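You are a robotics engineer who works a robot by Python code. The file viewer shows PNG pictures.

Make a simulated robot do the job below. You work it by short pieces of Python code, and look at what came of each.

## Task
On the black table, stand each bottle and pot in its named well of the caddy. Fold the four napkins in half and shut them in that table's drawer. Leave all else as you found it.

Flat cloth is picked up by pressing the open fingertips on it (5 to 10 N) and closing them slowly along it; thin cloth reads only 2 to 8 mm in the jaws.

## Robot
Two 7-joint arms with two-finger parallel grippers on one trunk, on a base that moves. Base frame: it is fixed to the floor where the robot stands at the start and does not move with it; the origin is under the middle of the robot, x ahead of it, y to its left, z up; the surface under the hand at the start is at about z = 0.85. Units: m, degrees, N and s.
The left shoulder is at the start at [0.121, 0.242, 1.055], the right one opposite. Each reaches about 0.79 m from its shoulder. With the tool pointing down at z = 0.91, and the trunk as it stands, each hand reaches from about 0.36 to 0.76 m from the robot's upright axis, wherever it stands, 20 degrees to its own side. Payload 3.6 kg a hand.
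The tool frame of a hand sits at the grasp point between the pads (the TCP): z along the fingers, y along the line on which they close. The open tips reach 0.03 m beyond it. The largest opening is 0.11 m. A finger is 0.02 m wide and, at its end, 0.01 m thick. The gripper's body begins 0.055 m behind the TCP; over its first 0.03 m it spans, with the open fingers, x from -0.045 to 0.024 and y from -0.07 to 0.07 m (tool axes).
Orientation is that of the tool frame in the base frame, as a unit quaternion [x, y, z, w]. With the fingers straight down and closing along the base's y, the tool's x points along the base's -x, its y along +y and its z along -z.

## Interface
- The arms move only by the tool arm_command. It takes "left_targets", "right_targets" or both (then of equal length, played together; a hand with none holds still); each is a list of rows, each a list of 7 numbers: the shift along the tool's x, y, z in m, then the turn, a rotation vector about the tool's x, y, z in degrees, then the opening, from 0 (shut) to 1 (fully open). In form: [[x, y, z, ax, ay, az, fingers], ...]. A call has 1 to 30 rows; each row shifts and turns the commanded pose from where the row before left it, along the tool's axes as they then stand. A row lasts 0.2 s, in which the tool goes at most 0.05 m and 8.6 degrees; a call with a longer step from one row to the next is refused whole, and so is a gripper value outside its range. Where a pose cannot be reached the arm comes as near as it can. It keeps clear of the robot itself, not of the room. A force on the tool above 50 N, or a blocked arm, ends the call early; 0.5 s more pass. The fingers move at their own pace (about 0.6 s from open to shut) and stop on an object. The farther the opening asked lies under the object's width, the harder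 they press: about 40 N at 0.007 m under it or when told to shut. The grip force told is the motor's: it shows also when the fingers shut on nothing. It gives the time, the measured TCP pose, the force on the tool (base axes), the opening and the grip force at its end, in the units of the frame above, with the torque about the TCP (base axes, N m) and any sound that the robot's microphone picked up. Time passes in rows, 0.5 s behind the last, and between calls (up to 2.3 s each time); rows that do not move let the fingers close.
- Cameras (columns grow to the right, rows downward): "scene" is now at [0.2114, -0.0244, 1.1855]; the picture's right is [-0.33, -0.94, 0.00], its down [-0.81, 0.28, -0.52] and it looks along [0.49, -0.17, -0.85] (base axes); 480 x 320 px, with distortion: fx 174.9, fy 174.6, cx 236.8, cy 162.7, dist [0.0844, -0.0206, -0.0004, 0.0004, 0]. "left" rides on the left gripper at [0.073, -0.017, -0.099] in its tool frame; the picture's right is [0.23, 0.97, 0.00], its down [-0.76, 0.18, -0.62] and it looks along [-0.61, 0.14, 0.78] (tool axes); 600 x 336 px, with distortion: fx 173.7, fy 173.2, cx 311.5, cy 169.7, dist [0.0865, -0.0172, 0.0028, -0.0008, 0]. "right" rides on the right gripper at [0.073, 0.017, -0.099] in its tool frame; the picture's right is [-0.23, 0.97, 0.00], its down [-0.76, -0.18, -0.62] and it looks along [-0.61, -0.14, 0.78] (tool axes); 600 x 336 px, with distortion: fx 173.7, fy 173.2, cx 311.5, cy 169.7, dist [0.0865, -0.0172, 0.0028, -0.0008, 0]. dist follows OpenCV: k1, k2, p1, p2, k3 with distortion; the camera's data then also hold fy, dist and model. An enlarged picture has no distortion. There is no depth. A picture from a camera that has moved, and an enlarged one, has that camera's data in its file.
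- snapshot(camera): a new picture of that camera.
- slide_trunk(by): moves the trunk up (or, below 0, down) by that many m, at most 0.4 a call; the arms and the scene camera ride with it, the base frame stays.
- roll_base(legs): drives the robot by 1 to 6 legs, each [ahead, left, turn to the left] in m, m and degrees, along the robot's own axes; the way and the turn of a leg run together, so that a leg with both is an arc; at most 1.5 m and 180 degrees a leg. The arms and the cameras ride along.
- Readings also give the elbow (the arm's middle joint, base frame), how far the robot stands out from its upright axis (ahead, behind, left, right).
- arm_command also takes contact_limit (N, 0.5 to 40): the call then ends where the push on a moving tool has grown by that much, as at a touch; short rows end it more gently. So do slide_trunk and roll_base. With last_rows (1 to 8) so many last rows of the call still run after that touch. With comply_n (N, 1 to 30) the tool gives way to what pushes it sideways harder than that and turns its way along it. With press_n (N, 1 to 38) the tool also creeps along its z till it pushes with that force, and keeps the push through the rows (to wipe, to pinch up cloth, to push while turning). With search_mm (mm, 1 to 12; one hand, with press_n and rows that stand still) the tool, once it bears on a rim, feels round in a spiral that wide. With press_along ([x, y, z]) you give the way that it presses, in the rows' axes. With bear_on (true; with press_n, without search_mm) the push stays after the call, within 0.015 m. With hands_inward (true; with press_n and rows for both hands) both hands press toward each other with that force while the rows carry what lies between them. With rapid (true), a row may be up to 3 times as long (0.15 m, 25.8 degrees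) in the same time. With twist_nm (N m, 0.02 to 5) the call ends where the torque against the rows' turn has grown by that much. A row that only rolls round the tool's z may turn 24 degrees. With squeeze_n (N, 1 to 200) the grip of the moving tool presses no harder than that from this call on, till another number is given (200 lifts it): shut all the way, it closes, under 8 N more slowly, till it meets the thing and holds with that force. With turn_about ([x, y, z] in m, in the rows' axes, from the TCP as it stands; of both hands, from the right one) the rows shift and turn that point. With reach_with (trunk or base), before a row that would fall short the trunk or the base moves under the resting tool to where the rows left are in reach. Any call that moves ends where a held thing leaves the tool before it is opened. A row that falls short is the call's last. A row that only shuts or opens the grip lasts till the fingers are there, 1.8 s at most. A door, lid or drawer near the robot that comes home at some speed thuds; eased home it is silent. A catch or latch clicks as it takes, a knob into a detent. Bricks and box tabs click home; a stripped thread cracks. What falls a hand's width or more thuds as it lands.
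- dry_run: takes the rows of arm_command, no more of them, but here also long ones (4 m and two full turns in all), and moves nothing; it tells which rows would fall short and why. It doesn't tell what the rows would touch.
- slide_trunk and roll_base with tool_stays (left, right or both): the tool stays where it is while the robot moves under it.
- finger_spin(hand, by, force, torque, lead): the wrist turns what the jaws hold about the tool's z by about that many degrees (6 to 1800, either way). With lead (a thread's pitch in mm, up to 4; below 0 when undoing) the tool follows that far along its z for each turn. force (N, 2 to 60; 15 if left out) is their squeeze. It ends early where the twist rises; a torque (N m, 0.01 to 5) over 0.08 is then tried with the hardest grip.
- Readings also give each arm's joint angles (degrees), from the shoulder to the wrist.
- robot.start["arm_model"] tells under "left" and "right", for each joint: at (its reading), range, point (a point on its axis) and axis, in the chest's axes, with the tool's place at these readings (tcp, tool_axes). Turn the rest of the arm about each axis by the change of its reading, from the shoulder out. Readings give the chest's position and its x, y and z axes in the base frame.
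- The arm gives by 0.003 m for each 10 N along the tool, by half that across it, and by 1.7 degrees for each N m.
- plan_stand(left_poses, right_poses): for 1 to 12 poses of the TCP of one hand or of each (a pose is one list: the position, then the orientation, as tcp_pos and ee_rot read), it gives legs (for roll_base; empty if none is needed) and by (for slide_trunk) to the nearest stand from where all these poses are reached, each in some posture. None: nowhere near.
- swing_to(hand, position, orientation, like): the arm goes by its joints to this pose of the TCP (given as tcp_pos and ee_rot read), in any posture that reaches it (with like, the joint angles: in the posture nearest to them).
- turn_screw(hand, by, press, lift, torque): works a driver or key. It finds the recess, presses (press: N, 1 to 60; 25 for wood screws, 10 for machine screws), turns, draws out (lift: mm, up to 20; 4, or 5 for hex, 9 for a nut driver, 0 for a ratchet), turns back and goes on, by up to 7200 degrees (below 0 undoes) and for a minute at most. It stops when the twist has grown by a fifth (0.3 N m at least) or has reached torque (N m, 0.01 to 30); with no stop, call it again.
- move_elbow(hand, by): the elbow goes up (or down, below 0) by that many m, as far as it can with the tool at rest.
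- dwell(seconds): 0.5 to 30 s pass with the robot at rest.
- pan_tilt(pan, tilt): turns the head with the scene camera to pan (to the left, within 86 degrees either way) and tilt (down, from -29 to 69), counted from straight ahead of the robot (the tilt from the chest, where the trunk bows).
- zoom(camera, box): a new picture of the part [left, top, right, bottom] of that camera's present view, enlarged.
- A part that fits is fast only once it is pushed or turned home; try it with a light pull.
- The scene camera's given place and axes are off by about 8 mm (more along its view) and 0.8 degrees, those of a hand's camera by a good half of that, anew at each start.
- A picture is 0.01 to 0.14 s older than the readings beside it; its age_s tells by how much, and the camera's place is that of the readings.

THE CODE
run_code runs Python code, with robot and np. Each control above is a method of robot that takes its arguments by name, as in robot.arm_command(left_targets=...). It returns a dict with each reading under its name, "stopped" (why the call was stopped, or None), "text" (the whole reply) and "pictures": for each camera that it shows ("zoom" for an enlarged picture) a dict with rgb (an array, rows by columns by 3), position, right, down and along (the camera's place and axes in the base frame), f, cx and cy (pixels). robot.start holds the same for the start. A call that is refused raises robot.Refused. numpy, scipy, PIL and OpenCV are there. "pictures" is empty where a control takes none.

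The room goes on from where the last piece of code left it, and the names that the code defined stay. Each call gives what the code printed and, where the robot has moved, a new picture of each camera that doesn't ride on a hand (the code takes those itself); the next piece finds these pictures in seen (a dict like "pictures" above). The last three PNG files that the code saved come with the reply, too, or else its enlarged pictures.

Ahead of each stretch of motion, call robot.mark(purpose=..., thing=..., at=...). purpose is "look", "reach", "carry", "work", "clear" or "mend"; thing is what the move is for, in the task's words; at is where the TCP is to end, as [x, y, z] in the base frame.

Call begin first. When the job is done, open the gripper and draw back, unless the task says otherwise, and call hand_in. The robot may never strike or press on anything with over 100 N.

Request:
begin()

```text
The code runs in /workdir/runs/start0.
clock: 0.0
left_tcp_pos: [0.5099, 0.0832, 0.9765]
left_ee_rot: [-0.001, 1.0, 0.001, 0.003]
left_force: [0.0, 0.0, 0.0]
left_wrist_torque: [0.0, 0.0, 0.0]
left_opening: 0.11
left_gripper_force: 0.1
left_joint angles: [126.6, 25.5, -95.2, 99.3, 144.0, -110.6, 109.0]
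left_elbow: [0.3981, 0.3501, 1.1538]
right_tcp_pos: [0.4516, -0.3485, 0.9741]
right_ee_rot: [0.003, 1.0, -0.003, -0.003]
right_force: [0.0, 0.0, 0.0]
right_wrist_torque: [0.0, 0.0, 0.0]
right_opening: 0.11
right_gripper_force: 0.1
right_joint angles: [-3.5, 123.6, 24.0, 116.9, 145.9, -92.0, 64.1]
right_elbow: [0.2079, -0.495, 1.217]
trunk travel left (down, up): [-0.174, 0.589]
robot x, y, heading: [-0.0009, -0.0002, 0.1]
stands out: [0.56, 0.27, 0.41, 0.57]
chest position: [0.1024, -0.0001, 1.0605]
chest axes: [[0.959, 0.0001, -0.2835], [0.0, 1.0, 0.0001], [0.2835, -0.0001, 0.959]]
head pan, tilt: [-19.2, 58.6]
at 0 s; pictures: scene
```

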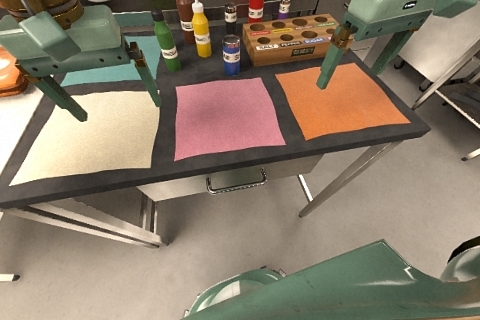

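```python
import json, os
from PIL import Image
print(robot.start.keys())
for k,v in robot.start.items():
    if k not in ('pictures','text'):
        print(k, v)
print(robot.start['pictures'].keys())
for k,v in robot.start['pictures']['scene'].items():
    if k!='rgb': print(k,v)
print([m for m in dir(robot) if not m.startswith('_')])
def save(p,name,scale=1):
    im=Image.fromarray(p['rgb'] if isinstance(p,dict) else p)
    if scale!=1: im=im.resize((int(im.width*scale),int(im.height*scale)),Image.LANCZOS)
    im.save(name)
rl=robot.snapshot(camera='left'); rr=robot.snapshot(camera='right')
print(rl['text'])
save(rl['pictures']['left'],'l.png',2); save(rr['pictures']['right'],'r.png',2); save(robot.start['pictures']['scene'],'s.png',2.5)
```

```text
dict_keys(['stopped', 'text', 'clock', 'left_tcp_pos', 'left_ee_rot', 'left_force', 'left_wrist_torque', 'left_opening', 'left_gripper_force', 'left_joint angles', 'left_elbow', 'right_tcp_pos', 'right_ee_rot', 'right_force', 'right_wrist_torque', 'right_opening', 'right_gripper_force', 'right_joint angles', 'right_elbow', 'trunk travel left (down, up)', 'robot x, y, heading', 'stands out', 'chest position', 'chest axes', 'head pan, tilt', 'pictures', 'arm_model'])
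stopped None
clock 0.0
left_tcp_pos [0.5099, 0.0832, 0.9765]
left_ee_rot [-0.001, 1.0, 0.001, 0.003]
left_force [0.0, 0.0, 0.0]
left_wrist_torque [0.0, 0.0, 0.0]
left_opening 0.11
left_gripper_force 0.1
left_joint angles [126.6, 25.5, -95.2, 99.3, 144.0, -110.6, 109.0]
left_elbow [0.3981, 0.3501, 1.1538]
right_tcp_pos [0.4516, -0.3485, 0.9741]
right_ee_rot [0.003, 1.0, -0.003, -0.003]
right_force [0.0, 0.0, 0.0]
right_wrist_torque [0.0, 0.0, 0.0]
right_opening 0.11
right_gripper_force 0.1
right_joint angles [-3.5, 123.6, 24.0, 116.9, 145.9, -92.0, 64.1]
right_elbow [0.2079, -0.495, 1.217]
trunk travel left (down, up) [-0.174, 0.589]
robot x, y, heading [-0.0009, -0.0002, 0.1]
stands out [0.56, 0.27, 0.41, 0.57]
chest position [0.1024, -0.0001, 1.0605]
chest axes [[0.959, 0.0001, -0.2835], [0.0, 1.0, 0.0001], [0.2835, -0.0001, 0.959]]
head pan, tilt [-19.2, 58.6]
arm_model {'left': {'at': [126.63, 25.52, -95.16, 99.3, 144.0, -110.57, 108.97], 'range': [[-66.0, 170.0], [-23.0, 147.0], [-147.0, 147.0], [2.0, 144.0], [-164.0, 164.0], [-164.0, 164.0], [-172.0, 172.0]], 'point': [[0.0192, 0.1738, 0.0001], [0.0192, 0.2418, 0.0001], [0.087, 0.2822, 0.0505], [0.2567, 0.3501, 0.1736], [0.3048, 0.2701, 0.1987], [0.3588, 0.0828, 0.2173], [0.3747, 0.0829, 0.1646]], 'axis': [[0.0, -1.0, 0.0001], [-0.5972, 0.0001, 0.8021], [-0.7239, -0.4309, -0.5388], [0.5637, 0.081, -0.822], [-0.2757, 0.9566, -0.0948], [-0.9291, 0.2792, 0.2426], [-0.2891, -0.0024, 0.9573]], 'slides': [False, False, False, False, False, False, False], 'tcp': [0.4137, 0.0832, 0.0354], 'tool_axes': [[-0.9573, -0.0014, -0.2891], [-0.002, 1.0, 0.0019], [0.2891, 0.0024, -0.9573]]}, 'right': {'at': [-3.54, 123.58, 23.95, 116.94, 145.9, -91.95, 64.15], 'range': [[-66.0, 170.0], [-23.0, 147.0], [-147.0, 147.0], [2.0, 144.0], [-164.0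, 164.0], [-164.0, 164.0], [-172.0, 172.0]], 'point': [[0.0192, -0.1735, 0.0001], [0.0192, -0.2416, 0.0001], [0.0224, -0.3195, 0.0518], [0.057, -0.4949, 0.1807], [0.1454, -0.4604, 0.1988], [0.3053, -0.3473, 0.199], [0.3207, -0.3475, 0.1462]], 'axis': [[0.0, -1.0, 0.0001], [-0.9981, 0.0, 0.0611], [0.0338, -0.833, 0.5522], [-0.3587, 0.5056, 0.7847], [0.8163, 0.5776, 0.001], [0.8853, -0.3848, -0.2611], [0.2798, -0.0047, -0.9601]], 'slides': [False, False, False, False, False, False, False], 'tcp': [0.3584, -0.3482, 0.0166], 'tool_axes': [[-0.96, 0.0062, -0.2798], [0.0073, 1.0, -0.0028], [0.2798, -0.0047, -0.9601]]}}
dict_keys(['scene', 'right', 'left'])
position [ 0.2114 -0.0244  1.1855]
right [-3.291e-01 -9.443e-01  1.000e-04]
down [-0.8064  0.281  -0.5203]
along [ 0.4913 -0.1713 -0.854 ]
f 174.9
cx 236.8
cy 162.7
fy 174.6
dist [ 0.0844 -0.0206 -0.0004  0.0004  0.    ]
model radial
age_s 0.024
['Refused', 'start']
taken
at 0 s; pictures: l.png, r.png, s.png
```

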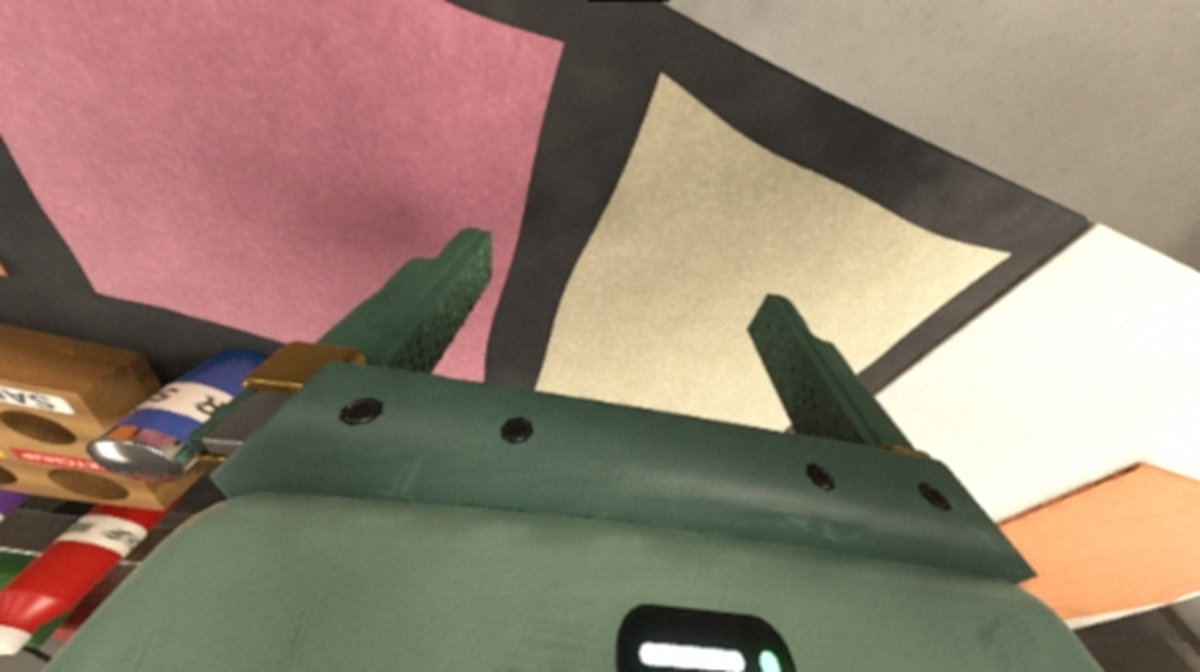

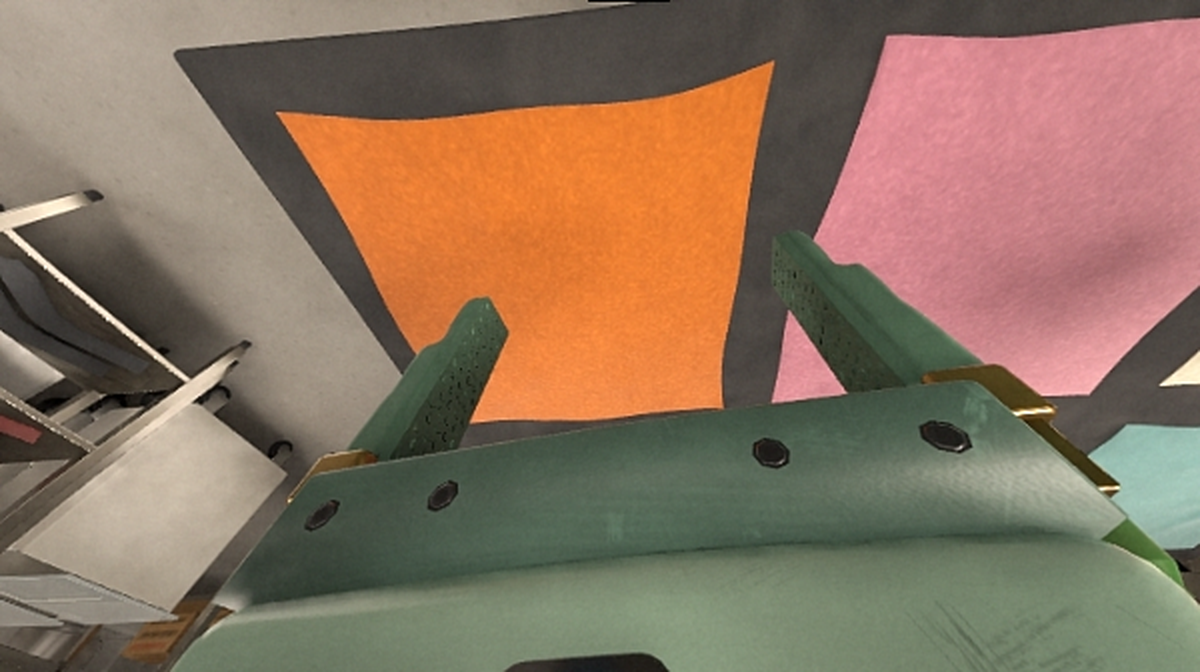

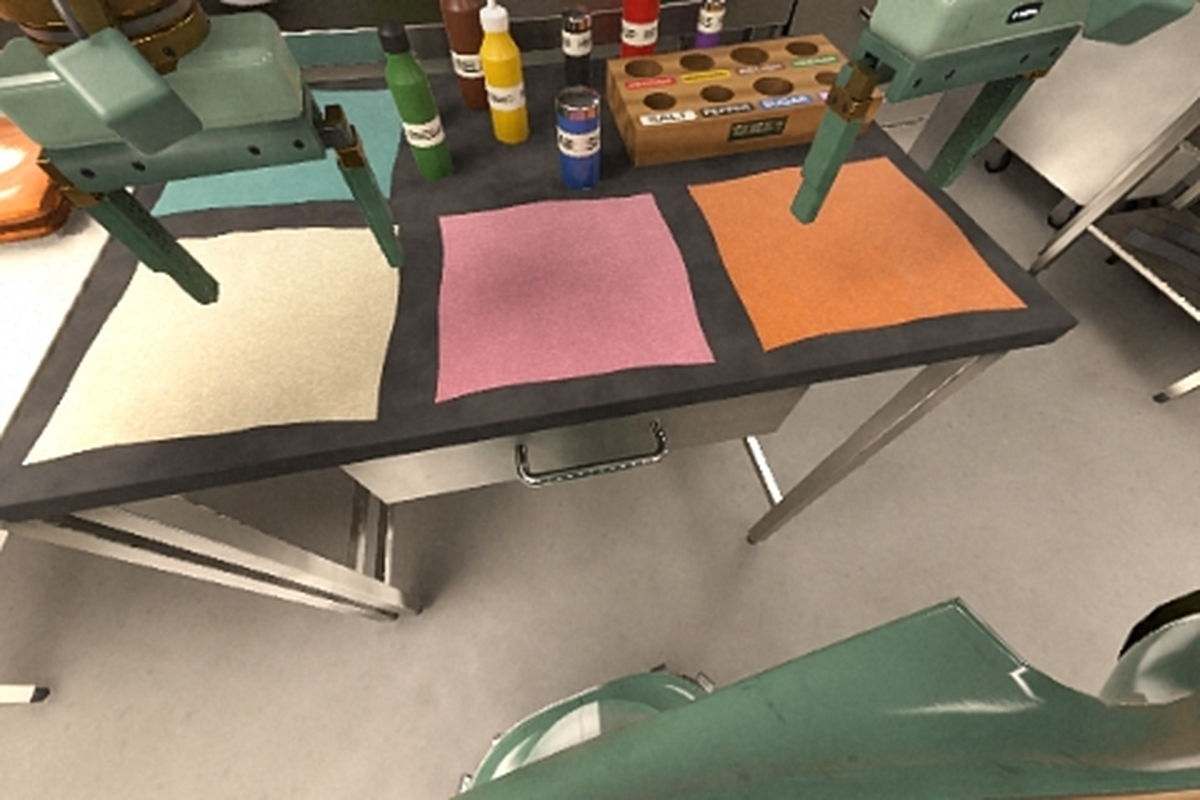

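```python
z0=robot.zoom(camera='scene', box=[140,0,350,100])
print(z0['text']); print({k:v for k,v in z0['pictures']['zoom'].items() if k!='rgb'}, z0['pictures']['zoom']['rgb'].shape)
S0=robot.start['pictures']['scene']
robot.mark(purpose='look', thing='bottles, pots and the caddy', at=[0.51,0.083,0.976])
r=robot.pan_tilt(pan=-15, tilt=25)
print(r['text'])
print(r['pictures'].keys())
S1=robot.snapshot(camera='scene')['pictures']['scene']
save(z0['pictures']['zoom'],'z0.png')
save(S1,'s.png',2.5)
```

```text
2.37 times; it has an f, cx and cy of its own
{'position': array([ 0.2114, -0.0244,  1.1855]), 'right': array([-3.291e-01, -9.443e-01,  1.000e-04]), 'down': array([-0.8064,  0.281 , -0.5203]), 'along': array([ 0.4913, -0.1713, -0.854 ]), 'f': 413.8, 'cx': 222.1, 'cy': 367.8, 'age_s': 0.024} (320, 480, 3)
clock: 1.4
left_tcp_pos: [0.5102, 0.0833, 0.9764]
left_ee_rot: [-0.001, 1.0, 0.002, 0.003]
left_force: [0.0, 0.2, 0.2]
left_wrist_torque: [-0.03, 0.01, 0.0]
left_opening: 0.11
left_gripper_force: 0.1
left_joint angles: [126.6, 25.5, -95.2, 99.2, 144.0, -110.6, 108.9]
left_elbow: [0.3981, 0.3501, 1.1538]
right_tcp_pos: [0.4519, -0.3484, 0.974]
right_ee_rot: [0.003, 1.0, -0.003, -0.003]
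right_force: [-0.1, 0.0, 0.0]
right_wrist_torque: [0.0, -0.01, 0.01]
right_opening: 0.11
right_gripper_force: 0.0
right_joint angles: [-3.6, 123.7, 24.0, 116.9, 145.9, -91.9, 64.1]
right_elbow: [0.209, -0.4949, 1.2182]
trunk travel left (down, up): [-0.174, 0.589]
robot x, y, heading: [-0.0009, -0.0002, 0.1]
stands out: [0.56, 0.27, 0.41, 0.57]
chest position: [0.1024, -0.0001, 1.0605]
chest axes: [[0.959, 0.0, -0.2835], [0.0, 1.0, 0.0001], [0.2835, -0.0001, 0.959]]
head pan, tilt: [-15.0, 25.1]
dict_keys([])
at 1 s; pictures: scene, z0.png, s.png
```

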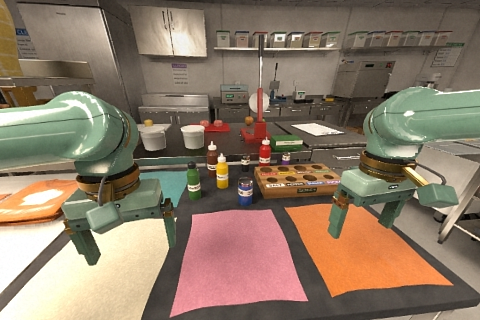

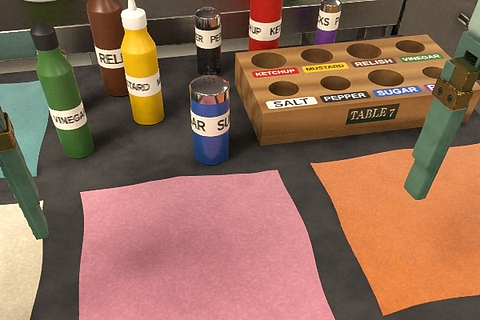

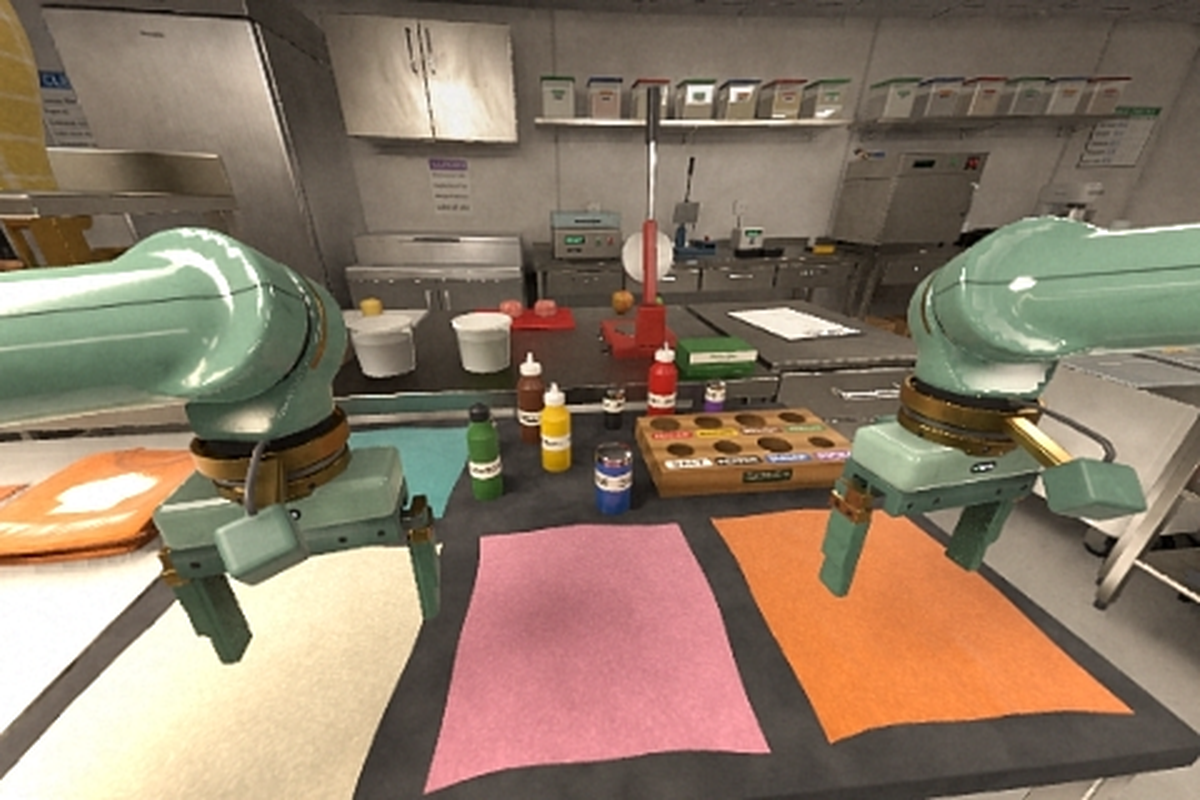

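```python
def zoom(box,name=None,cam='scene',scale=2.5):
    z=robot.zoom(camera=cam, box=box)
    p=z['pictures']['zoom']
    if name: save(p,name,scale)
    return p
Z1=zoom([250,145,346,209],'z1.png')
Z2=zoom([175,135,280,210],'z2.png')
Z3=zoom([230,130,310,183],'z3.png')
for p in (S1,Z1,Z2,Z3): print({k:v for k,v in p.items() if k!='rgb'},p['rgb'].shape)
```

```text
{'position': array([ 0.24  , -0.0264,  1.2382]), 'right': array([-2.587e-01, -9.660e-01,  1.000e-04]), 'down': array([-0.4103,  0.1099, -0.9053]), 'along': array([ 0.8745, -0.2342, -0.4248]), 'f': 174.9, 'cx': 236.8, 'cy': 162.7, 'fy': 174.6, 'dist': array([ 0.0844, -0.0206, -0.0004,  0.0004,  0.    ]), 'model': 'radial', 'age_s': 0.05} (320, 480, 3)
{'position': array([ 0.24  , -0.0264,  1.2382]), 'right': array([-2.587e-01, -9.660e-01,  1.000e-04]), 'down': array([-0.4103,  0.1099, -0.9053]), 'along': array([ 0.8745, -0.2342, -0.4248]), 'f': 876.6, 'cx': -58.8, 'cy': 88.8, 'age_s': 0.05} (320, 480, 3)
{'position': array([ 0.24  , -0.0264,  1.2382]), 'right': array([-2.587e-01, -9.660e-01,  1.000e-04]), 'down': array([-0.4103,  0.1099, -0.9053]), 'along': array([ 0.8745, -0.2342, -0.4248]), 'f': 748.1, 'cx': 279.0, 'cy': 118.3, 'age_s': 0.05} (320, 480, 3)
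{'position': array([ 0.24  , -0.0264,  1.2382]), 'right': array([-2.587e-01, -9.660e-01,  1.000e-04]), 'down': array([-0.4103,  0.1099, -0.9053]), 'along': array([ 0.8745, -0.2342, -0.4248]), 'f': 1056.8, 'cx': 42.3, 'cy': 197.3, 'age_s': 0.05} (320, 480, 3)
at 1 s; pictures: z1.png, z2.png, z3.png
```

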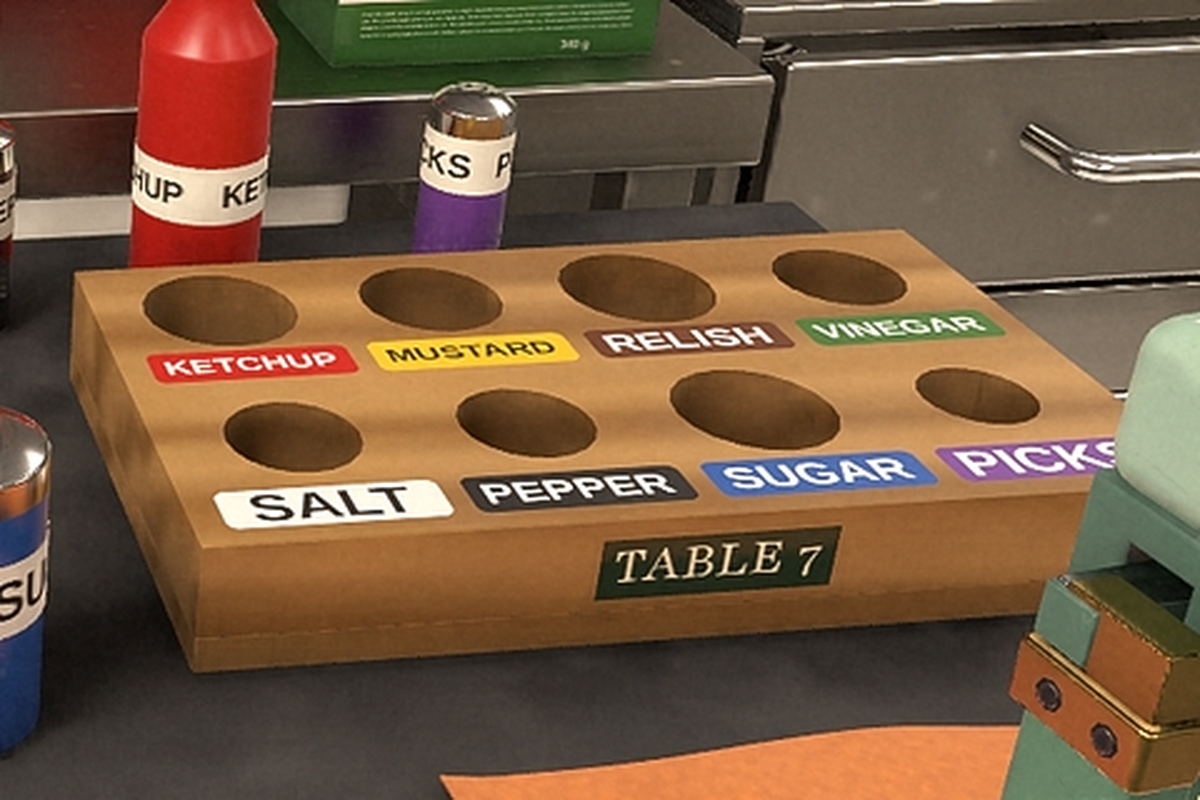

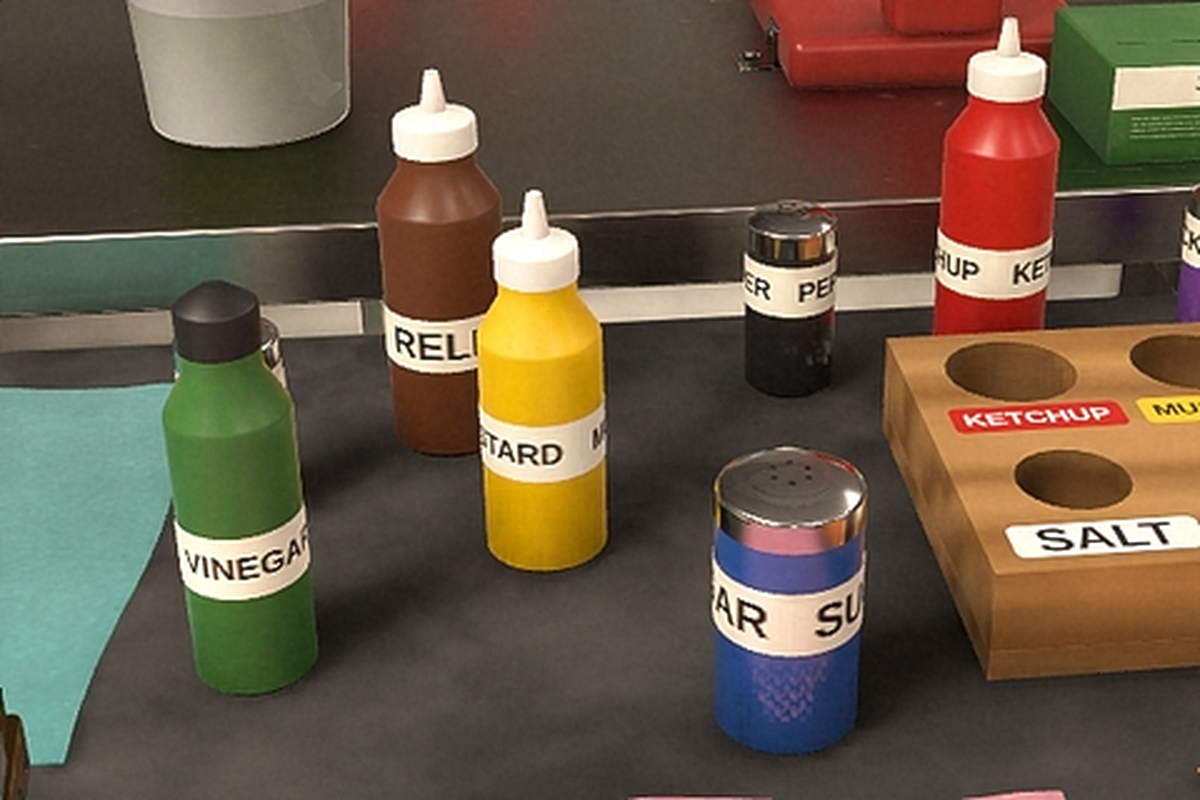

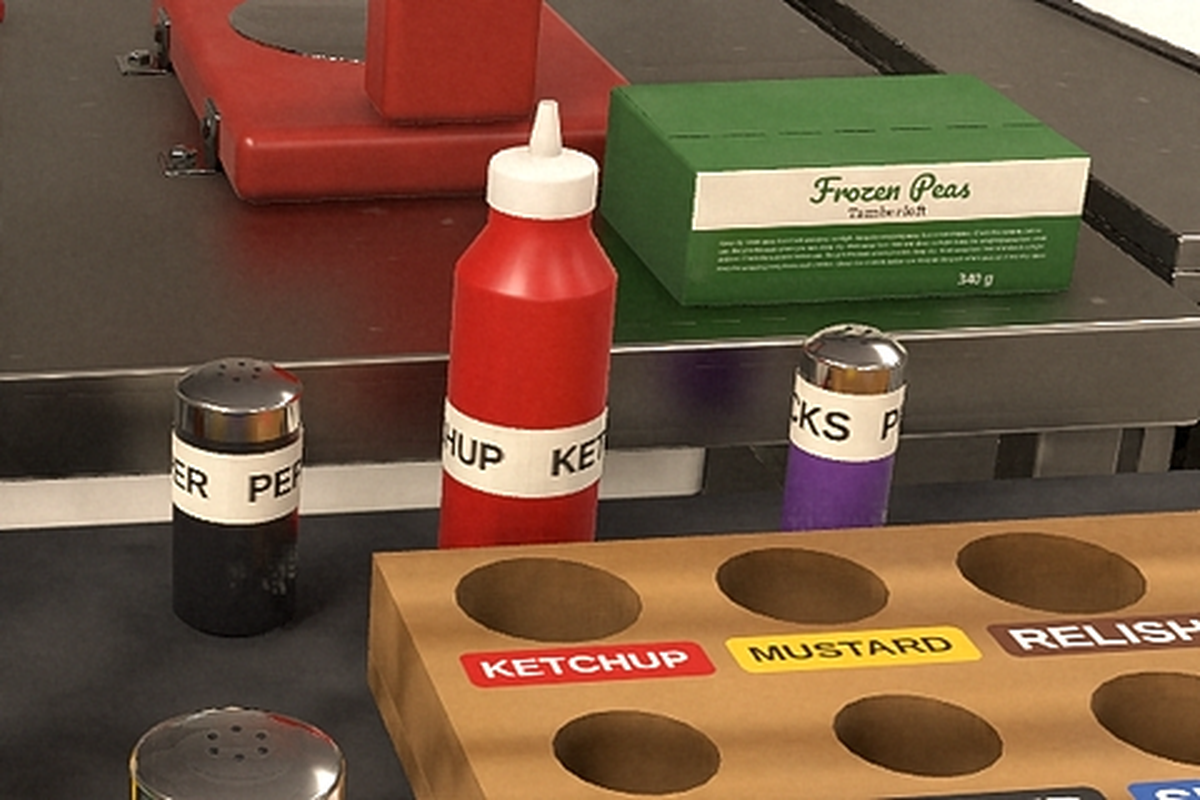

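```python
import cv2
from scipy.spatial.transform import Rotation as Rot
def Kd(p):
    K=np.array([[p['f'],0,p['cx']],[0,p.get('fy',p['f']),p['cy']],[0,0,1.]])
    d=np.array(p['dist'],float) if 'dist' in p and p['dist'] is not None else np.zeros(5)
    return K,d
def camR(p):
    M=np.array([p['right'],p['down'],p['along']],float)
    U,_,Vt=np.linalg.svd(M); return U@Vt
def ray(p,u,v):
    K,d=Kd(p)
    n=cv2.undistortPointsIter(np.array([[[u,v]]],float),K,d,None,None,(cv2.TERM_CRITERIA_COUNT|cv2.TERM_CRITERIA_EPS,100,1e-10))[0,0]
    r=camR(p).T@np.array([n[0],n[1],1.]); return r/np.linalg.norm(r)
def onz(p,u,v,z):
    r=ray(p,u,v); c=np.array(p['position'],float); return c+r*(z-c[2])/r[2]
def onx(p,u,v,x):
    r=ray(p,u,v); c=np.array(p['position'],float); return c+r*(x-c[0])/r[0]
def proj(p,X):
    X=np.atleast_2d(np.array(X,float)); K,d=Kd(p)
    Y=(X-np.array(p['position'],float))@camR(p).T
    x=Y[:,0]/Y[:,2]; y=Y[:,1]/Y[:,2]; r2=x*x+y*y
    k=1+d[0]*r2+d[1]*r2*r2+d[4]*r2**3
    xd=x*k+2*d[2]*x*y+d[3]*(r2+2*x*x); yd=y*k+d[2]*(r2+2*y*y)+2*d[3]*x*y
    out=np.stack([K[0,0]*xd+K[0,2],K[1,1]*yd+K[1,2]],1)
    bad=(Y[:,2]<=0.005)
    if d.any(): bad|=(r2>4.0)
    out[bad]=-1e4
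    return out
def tri(obs):
    A=np.zeros((3,3)); b=np.zeros(3)
    for p,u,v in obs:
        r=ray(p,u,v); M=np.eye(3)-np.outer(r,r); A+=M; b+=M@np.array(p['position'],float)
    X=np.linalg.solve(A,b)
    return X,[float(np.linalg.norm(np.cross(X-np.array(p['position'],float),ray(p,u,v)))) for p,u,v in obs]
def ortho(p,z,xr=(0.3,1.1),yr=(-0.65,0.45),res=0.001,grid=0.05):
    xs=np.arange(xr[1],xr[0],-res); ys=np.arange(yr[1],yr[0],-res)
    XX,YY=np.meshgrid(xs,ys,indexing='ij')
    uv=proj(p,np.stack([XX.ravel(),YY.ravel(),np.full(XX.size,z)],1)).reshape(XX.shape+(2,)).astype(np.float32)
    im=cv2.remap(np.ascontiguousarray(p['rgb']),uv[...,0],uv[...,1],cv2.INTER_CUBIC)
    if grid:
        ov=im.copy()
        for x in np.arange(np.ceil(xr[0]/grid)*grid,xr[1],grid):
            i=int(round((xr[1]-x)/res)); cv2.line(ov,(0,i),(im.shape[1],i),(255,255,255),1)
        for y in np.arange(np.ceil(yr[0]/grid)*grid,yr[1],grid):
            j=int(round((yr[1]-y)/res)); cv2.line(ov,(j,0),(j,im.shape[0]),(255,255,255),1)
        im=cv2.addWeighted(im,0.75,ov,0.25,0)
        for x in np.arange(np.ceil(xr[0]/grid)*grid,xr[1],grid):
            i=int(round((xr[1]-x)/res)); cv2.putText(im,'%.2f'%x,(2,i-2),0,0.4,(0,255,255),1)
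        for y in np.arange(np.ceil(yr[0]/grid)*grid,yr[1],grid):
            j=int(round((yr[1]-y)/res)); cv2.putText(im,'%.2f'%y,(j+2,12),0,0.35,(0,255,255),1)
    return im
np.set_printoptions(precision=4,suppress=True)
L0=rl['pictures']['left']; R0=rr['pictures']['right']
save(ortho(S0,0.85),'o0.png'); save(ortho(S1,0.85),'o1.png'); save(np.maximum(ortho(R0,0.85,yr=(-0.65,0.45)),0),'o2.png')
# napkin corner triangulation
print(tri([(S0,765/2.5,350/2.5),(S1,833/2.5,742/2.5),(R0,774/2,61/2)]))
print(tri([(S0,1027/2.5,307/2.5),(S1,1134/2.5,712/2.5),(R0,277/2,112/2)]))
print(tri([(S0,714/2.5,362/2.5),(S1,770/2.5,752/2.5),(R0,886/2,36/2)]))
print(tri([(S0,436/2.5,402/2.5),(S1,425/2.5,793/2.5),(L0,563/2,43/2)]))
print(tri([(S0,377/2.5,419/2.5),(L0,661/2,72/2)]))
print(tri([(S0,22/2.5,464/2.5),(L0,1011/2,254/2)]))
```

```text
(array([ 0.3996, -0.2617,  0.8569]), [0.005598248620035581, 0.0049751096508726875, 0.0016593662989654208])
(array([ 0.3617, -0.4994,  0.8651]), [0.004382198415655636, 0.005519457631541152, 0.00293895432627941])
(array([ 0.4049, -0.2125,  0.8539]), [0.005389714904224502, 0.004230681737904124, 0.0023406877594778623])
(array([0.4407, 0.0384, 0.8643]), [0.004291355917222148, 0.0034332285901355728, 0.0016887016635706894])
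(array([0.4405, 0.0839, 0.8682]), [0.0014596671855273218, 0.0014596671855272878])
(array([0.4806, 0.3164, 0.8708]), [0.0025576884898894474, 0.002557688489889476])
at 1 s; pictures: o0.png, o1.png, o2.png
```

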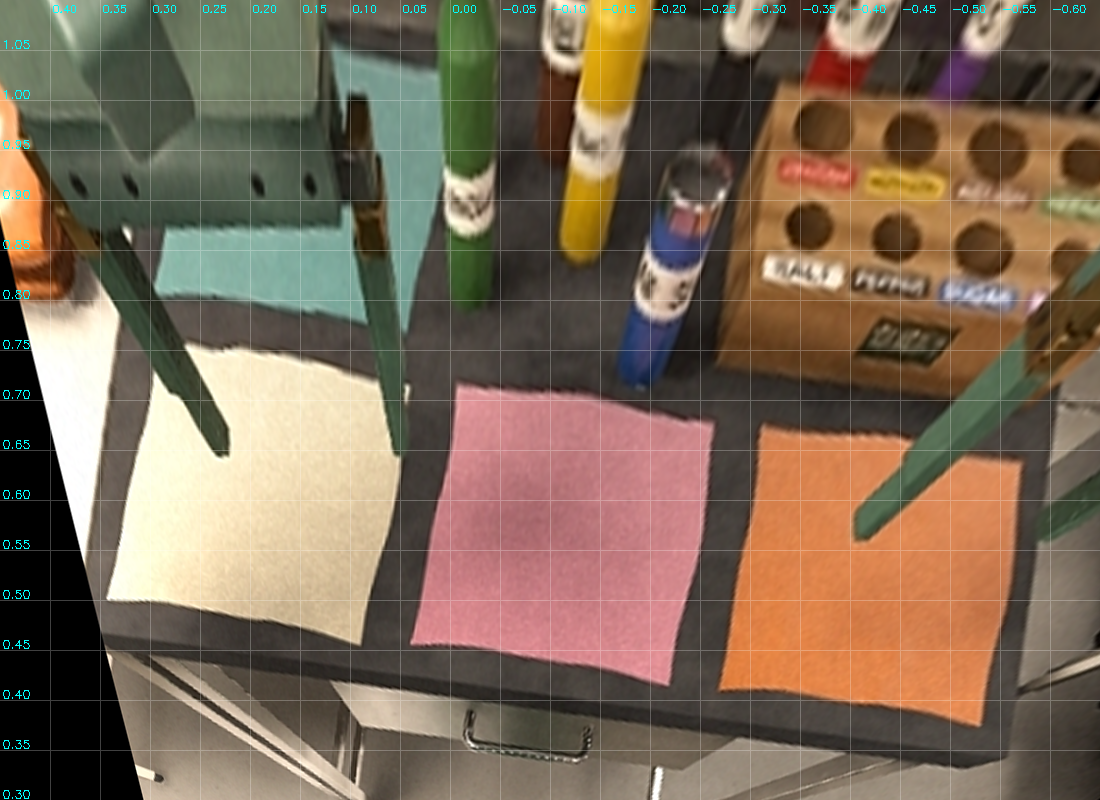

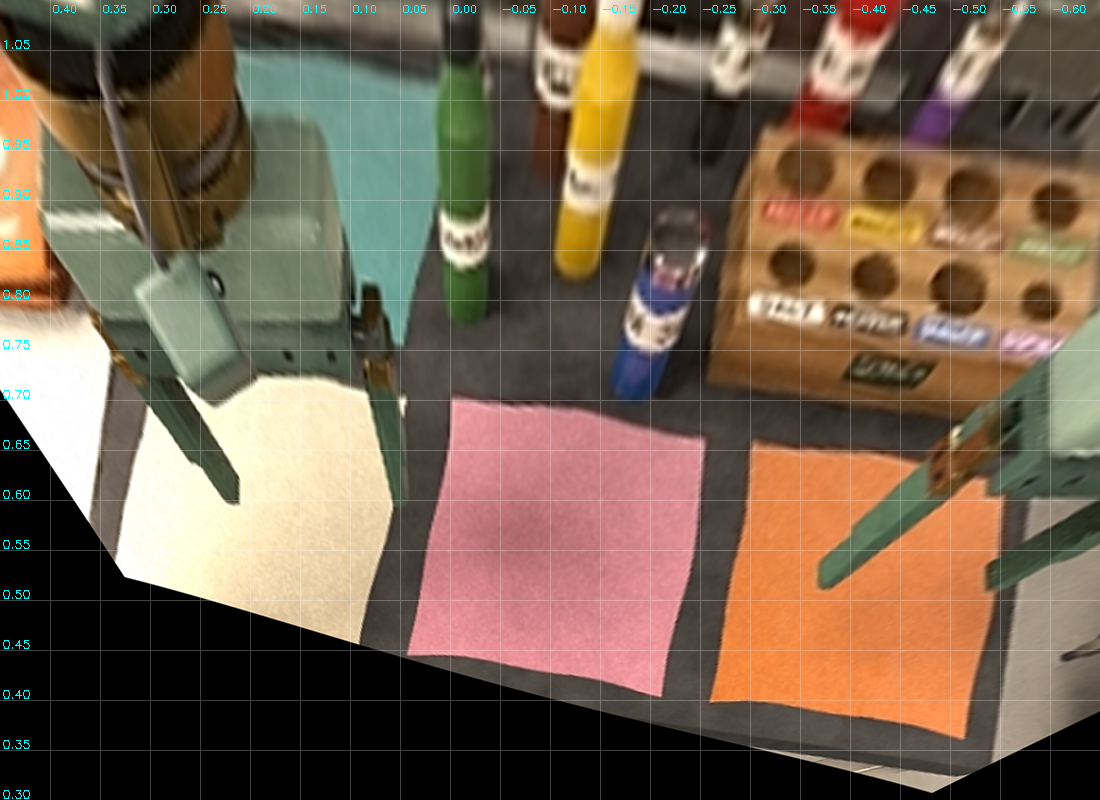

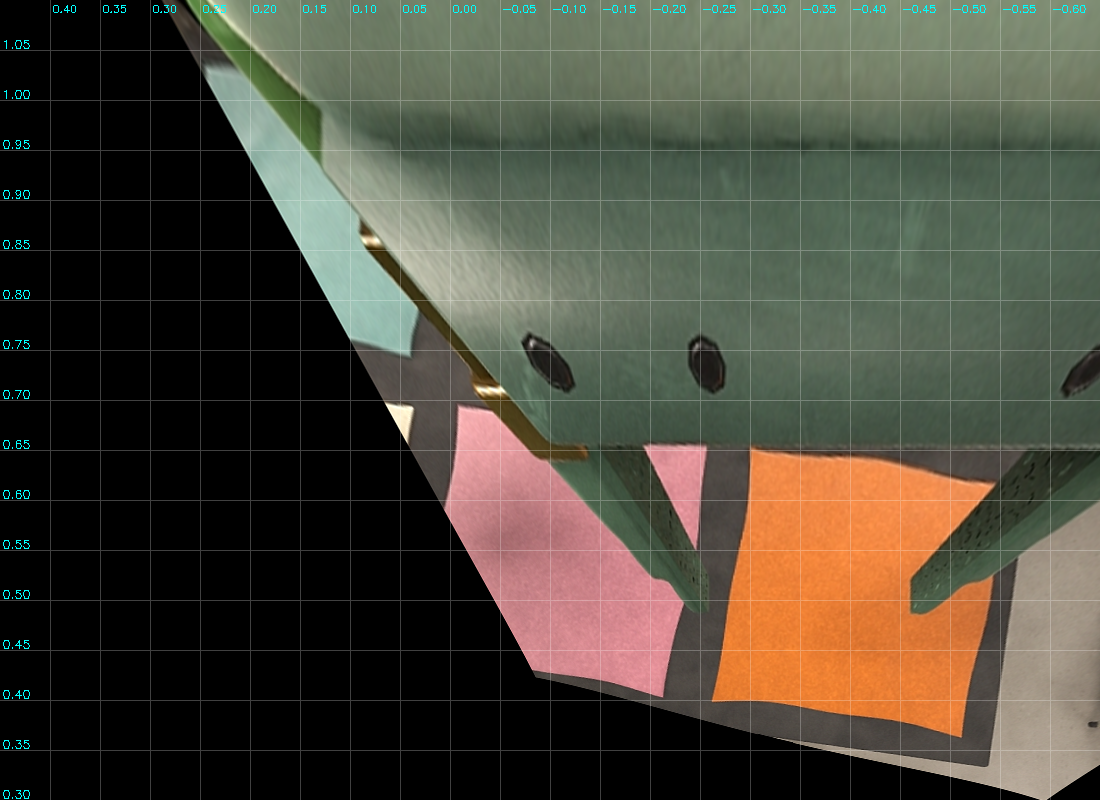

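```python
def st():
    r=robot.dwell(seconds=0.5); return r
def Rq(q): return Rot.from_quat(q).as_matrix()
cur=r
def toolT(r,h): return np.array(r[h+'_tcp_pos'],float),Rq(r[h+'_ee_rot'])
def finger_pts(op=0.11):
    P=[]
    for s in (-1,1):
        for x in (-0.01,0.01):
            for y in (op/2,op/2+0.01):
                P.append([x,s*y,0.03])
    return np.array(P)
def overlay(p,pts,name,scale=2.5,col=(255,0,0),labels=None):
    im=cv2.resize(np.ascontiguousarray(p['rgb']),None,fx=scale,fy=scale,interpolation=cv2.INTER_CUBIC)
    uv=proj(p,pts)
    for i,(u,v) in enumerate(uv):
        if u<-1000: continue
        c=(int(round((u+0.5)*scale-0.5)),int(round((v+0.5)*scale-0.5)))
        cv2.circle(im,c,2,col,-1)
        if labels is not None: cv2.putText(im,str(labels[i]),(c[0]+4,c[1]-4),0,0.45,col,1)
    if name: Image.fromarray(im).save(name)
    return im
ZL=zoom([190,90,430,225],None,'left'); ZR=zoom([190,90,450,225],None,'right')
for h,Z,n in (('left',ZL,'a.png'),('right',ZR,'b.png')):
    t,R=toolT(cur,h); overlay(Z,finger_pts()@R.T+t,n,2.2,labels=range(8))
    print({k:v for k,v in Z.items() if k!='rgb'},Z['rgb'].shape)
ZS1=zoom([310,170,410,245]); ZS2=zoom([60,190,190,277])
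t,R=toolT(cur,'right'); a=overlay(ZS1,finger_pts()@R.T+t,None,2,labels=range(8))
t,R=toolT(cur,'left'); b=overlay(ZS2,finger_pts()@R.T+t,None,2,labels=range(8))
Image.fromarray(np.vstack([a,b])).save('c.png')
```

```text
{'position': array([0.4368, 0.0663, 1.0744]), 'right': array([-0.2273,  0.9738,  0.0017]), 'down': array([0.7594, 0.1761, 0.6263]), 'along': array([ 0.6096,  0.1437, -0.7796]), 'f': 431.0, 'cx': 302.9, 'cy': 195.7, 'age_s': 0.054} (332, 600, 3)
{'position': array([ 0.3796, -0.3301,  1.0729]), 'right': array([ 0.2347,  0.972 , -0.0058]), 'down': array([ 0.7641, -0.1808,  0.6193]), 'along': array([ 0.601 , -0.1497, -0.7851]), 'f': 416.9, 'cx': 281.1, 'cy': 194.7, 'age_s': 0.025} (332, 600, 3)
at 1 s; pictures: a.png, b.png, c.png
```

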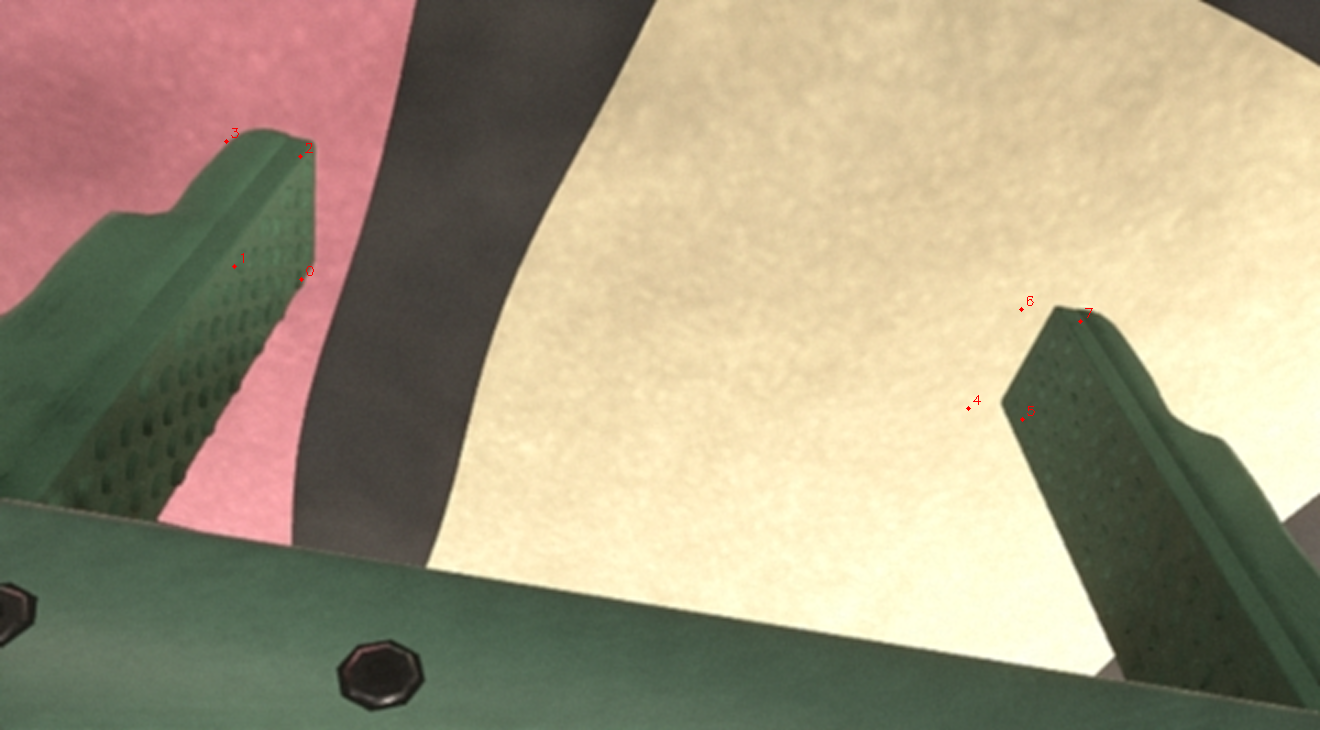

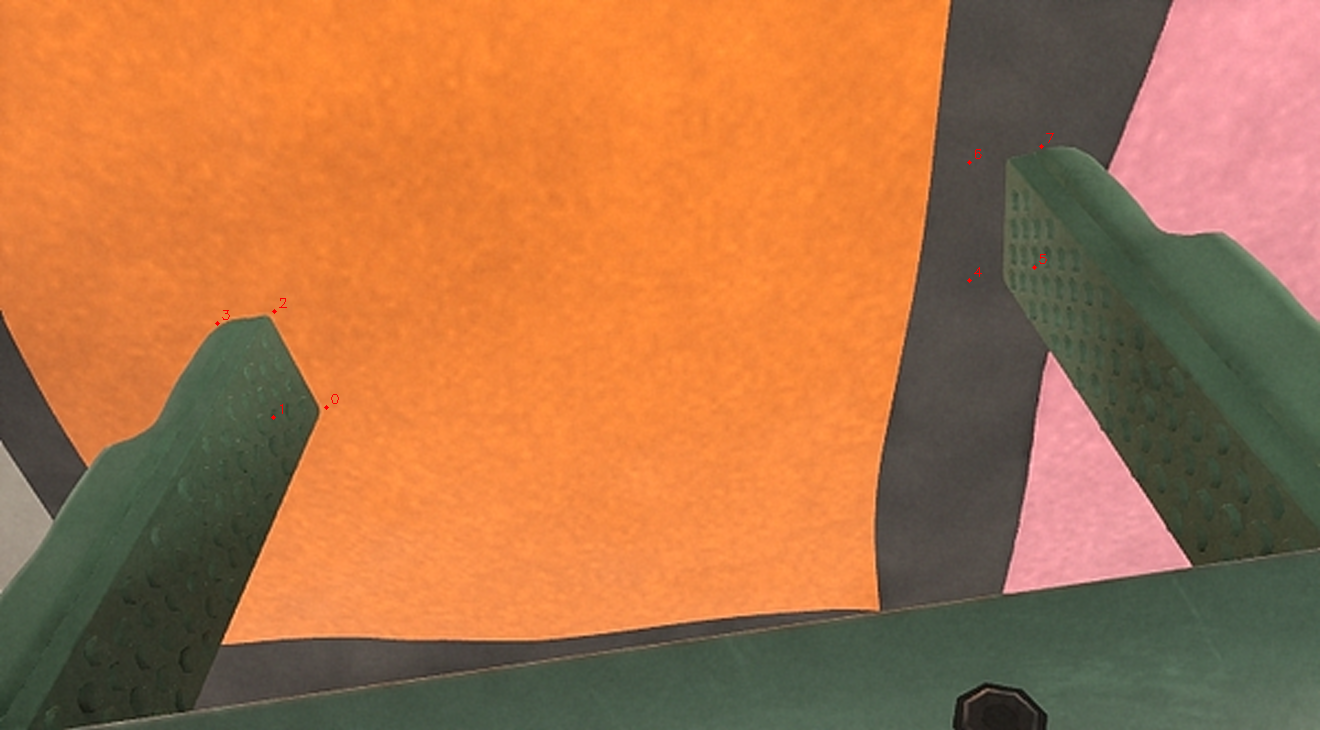

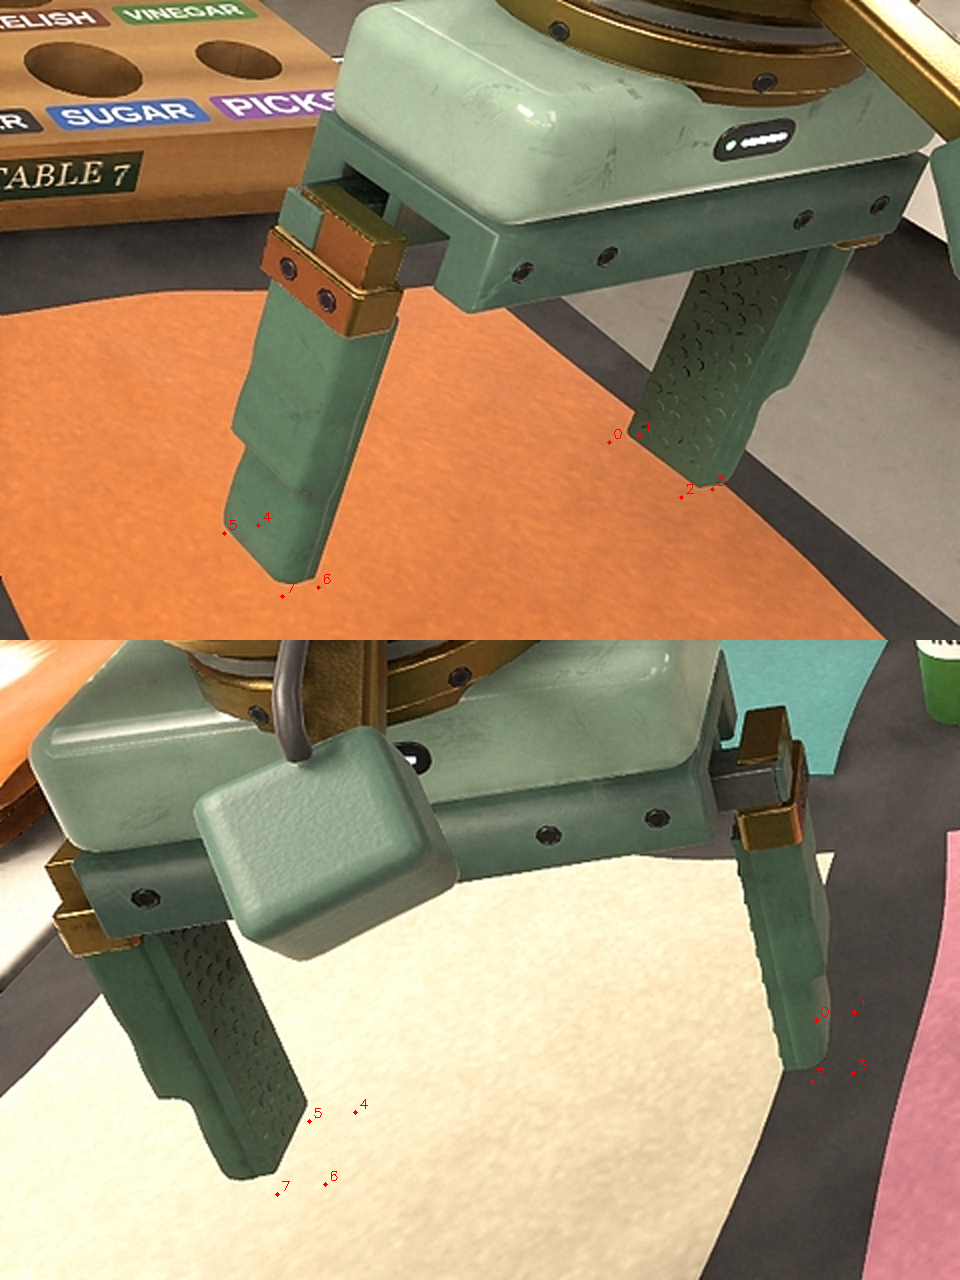

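```python
SIZE={'scene':(480,320),'left':(600,336),'right':(600,336)}
def zoom_at(cam,base,X,k=6):
    W,H=SIZE[cam]; u,v=proj(base,X)[0]
    if not (0<=u<W and 0<=v<H): return None
    w,h=W/k,H/k
    l=int(np.clip(u-w/2,0,W-w)); t=int(np.clip(v-h/2,0,H-h))
    return zoom([l,t,int(l+w),int(t+h)],None,cam)
corn={'or_fr':(0.363,-0.513),'or_fl':(0.399,-0.262),'or_bl':(0.655,-0.30),'or_br':(0.618,-0.552),
'pk_fr':(0.404,-0.212),'pk_fl':(0.445,0.042),'pk_bl':(0.70,-0.003),'pk_br':(0.66,-0.254),
'cr_fr':(0.447,0.09),'cr_fl':(0.49,0.34),'cr_br':(0.70,0.043),'te_fr':(0.752,0.047),'te_br':(1.01,0.008)}
cent={'or':(0.51,-0.407),'pk':(0.552,-0.107),'cr':(0.595,0.195),'te':(0.9,0.15)}
def find_corner(Z,X,C,z=0.852):
    # rectified patch, then extreme point of the cloth
    res=0.0002; hw=0.025
    im=ortho(Z,z,(X[0]-hw,X[0]+hw),(X[1]-hw,X[1]+hw),res,0)
    g=cv2.GaussianBlur(im,(0,0),1.5).max(2).astype(float)
    lo,hi=np.percentile(g[g>10],15) if (g>10).any() else 0,np.percentile(g,97)
    m=(g>(lo+hi)/2).astype(np.uint8)
    n,lab,stats,_=cv2.connectedComponentsWithStats(m)
    d=np.array(X[:2])-np.array(C); d/=np.linalg.norm(d)
    i0=int((hw+d[0]*0.02)/res); j0=int((hw+d[1]*0.02)/res)
    l=lab[i0,j0]
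    if l==0: return None,im
    ii,jj=np.nonzero(lab==l); P=np.stack([X[0]+hw-ii*res,X[1]+hw-jj*res],1)
    s=P@d; k=s>s.max()-0.0002; q=P[k].mean(0)
    cv2.circle(im,(int((X[1]+hw-q[1])/res),int((X[0]+hw-q[0])/res)),3,(255,0,0),1)
    return proj(Z,[q[0],q[1],z])[0],im
OBS={}
tiles=[]
for cam,base in (('scene',S1),('left',L0),('right',R0)):
    for k,xy in corn.items():
        X=np.array([*xy,0.852]); Z=zoom_at(cam,base,X,4)
        if Z is None: continue
        uv,im=find_corner(Z,X,cent[k[:2]])
        im=cv2.resize(im,(200,200)); cv2.putText(im,cam+' '+k,(2,12),0,0.45,(0,255,255),1); tiles.append(im)
        if uv is not None: OBS[(cam,k)]=(Z,uv)
for k,xy in corn.items():
    X=np.array([*onz(S0,*proj(S0,[xy[0]+0.012,xy[1]-0.005,0.852])[0],0.852)])
    uv,im=find_corner(S0,X,cent[k[:2]])
    im=cv2.resize(im,(200,200)); cv2.putText(im,'S0 '+k,(2,12),0,0.45,(0,255,255),1); tiles.append(im)
    if uv is not None: OBS[('S0',k)]=(S0,uv)
def montage(tiles,n,name):
    tiles=list(tiles)
    while len(tiles)%n: tiles.append(np.zeros_like(tiles[0]))
    Image.fromarray(np.vstack([np.hstack(tiles[i:i+n]) for i in range(0,len(tiles),n)])).save(name)
montage(tiles,8,'m.png')
```

```text
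at 1 s; pictures: m.png
```

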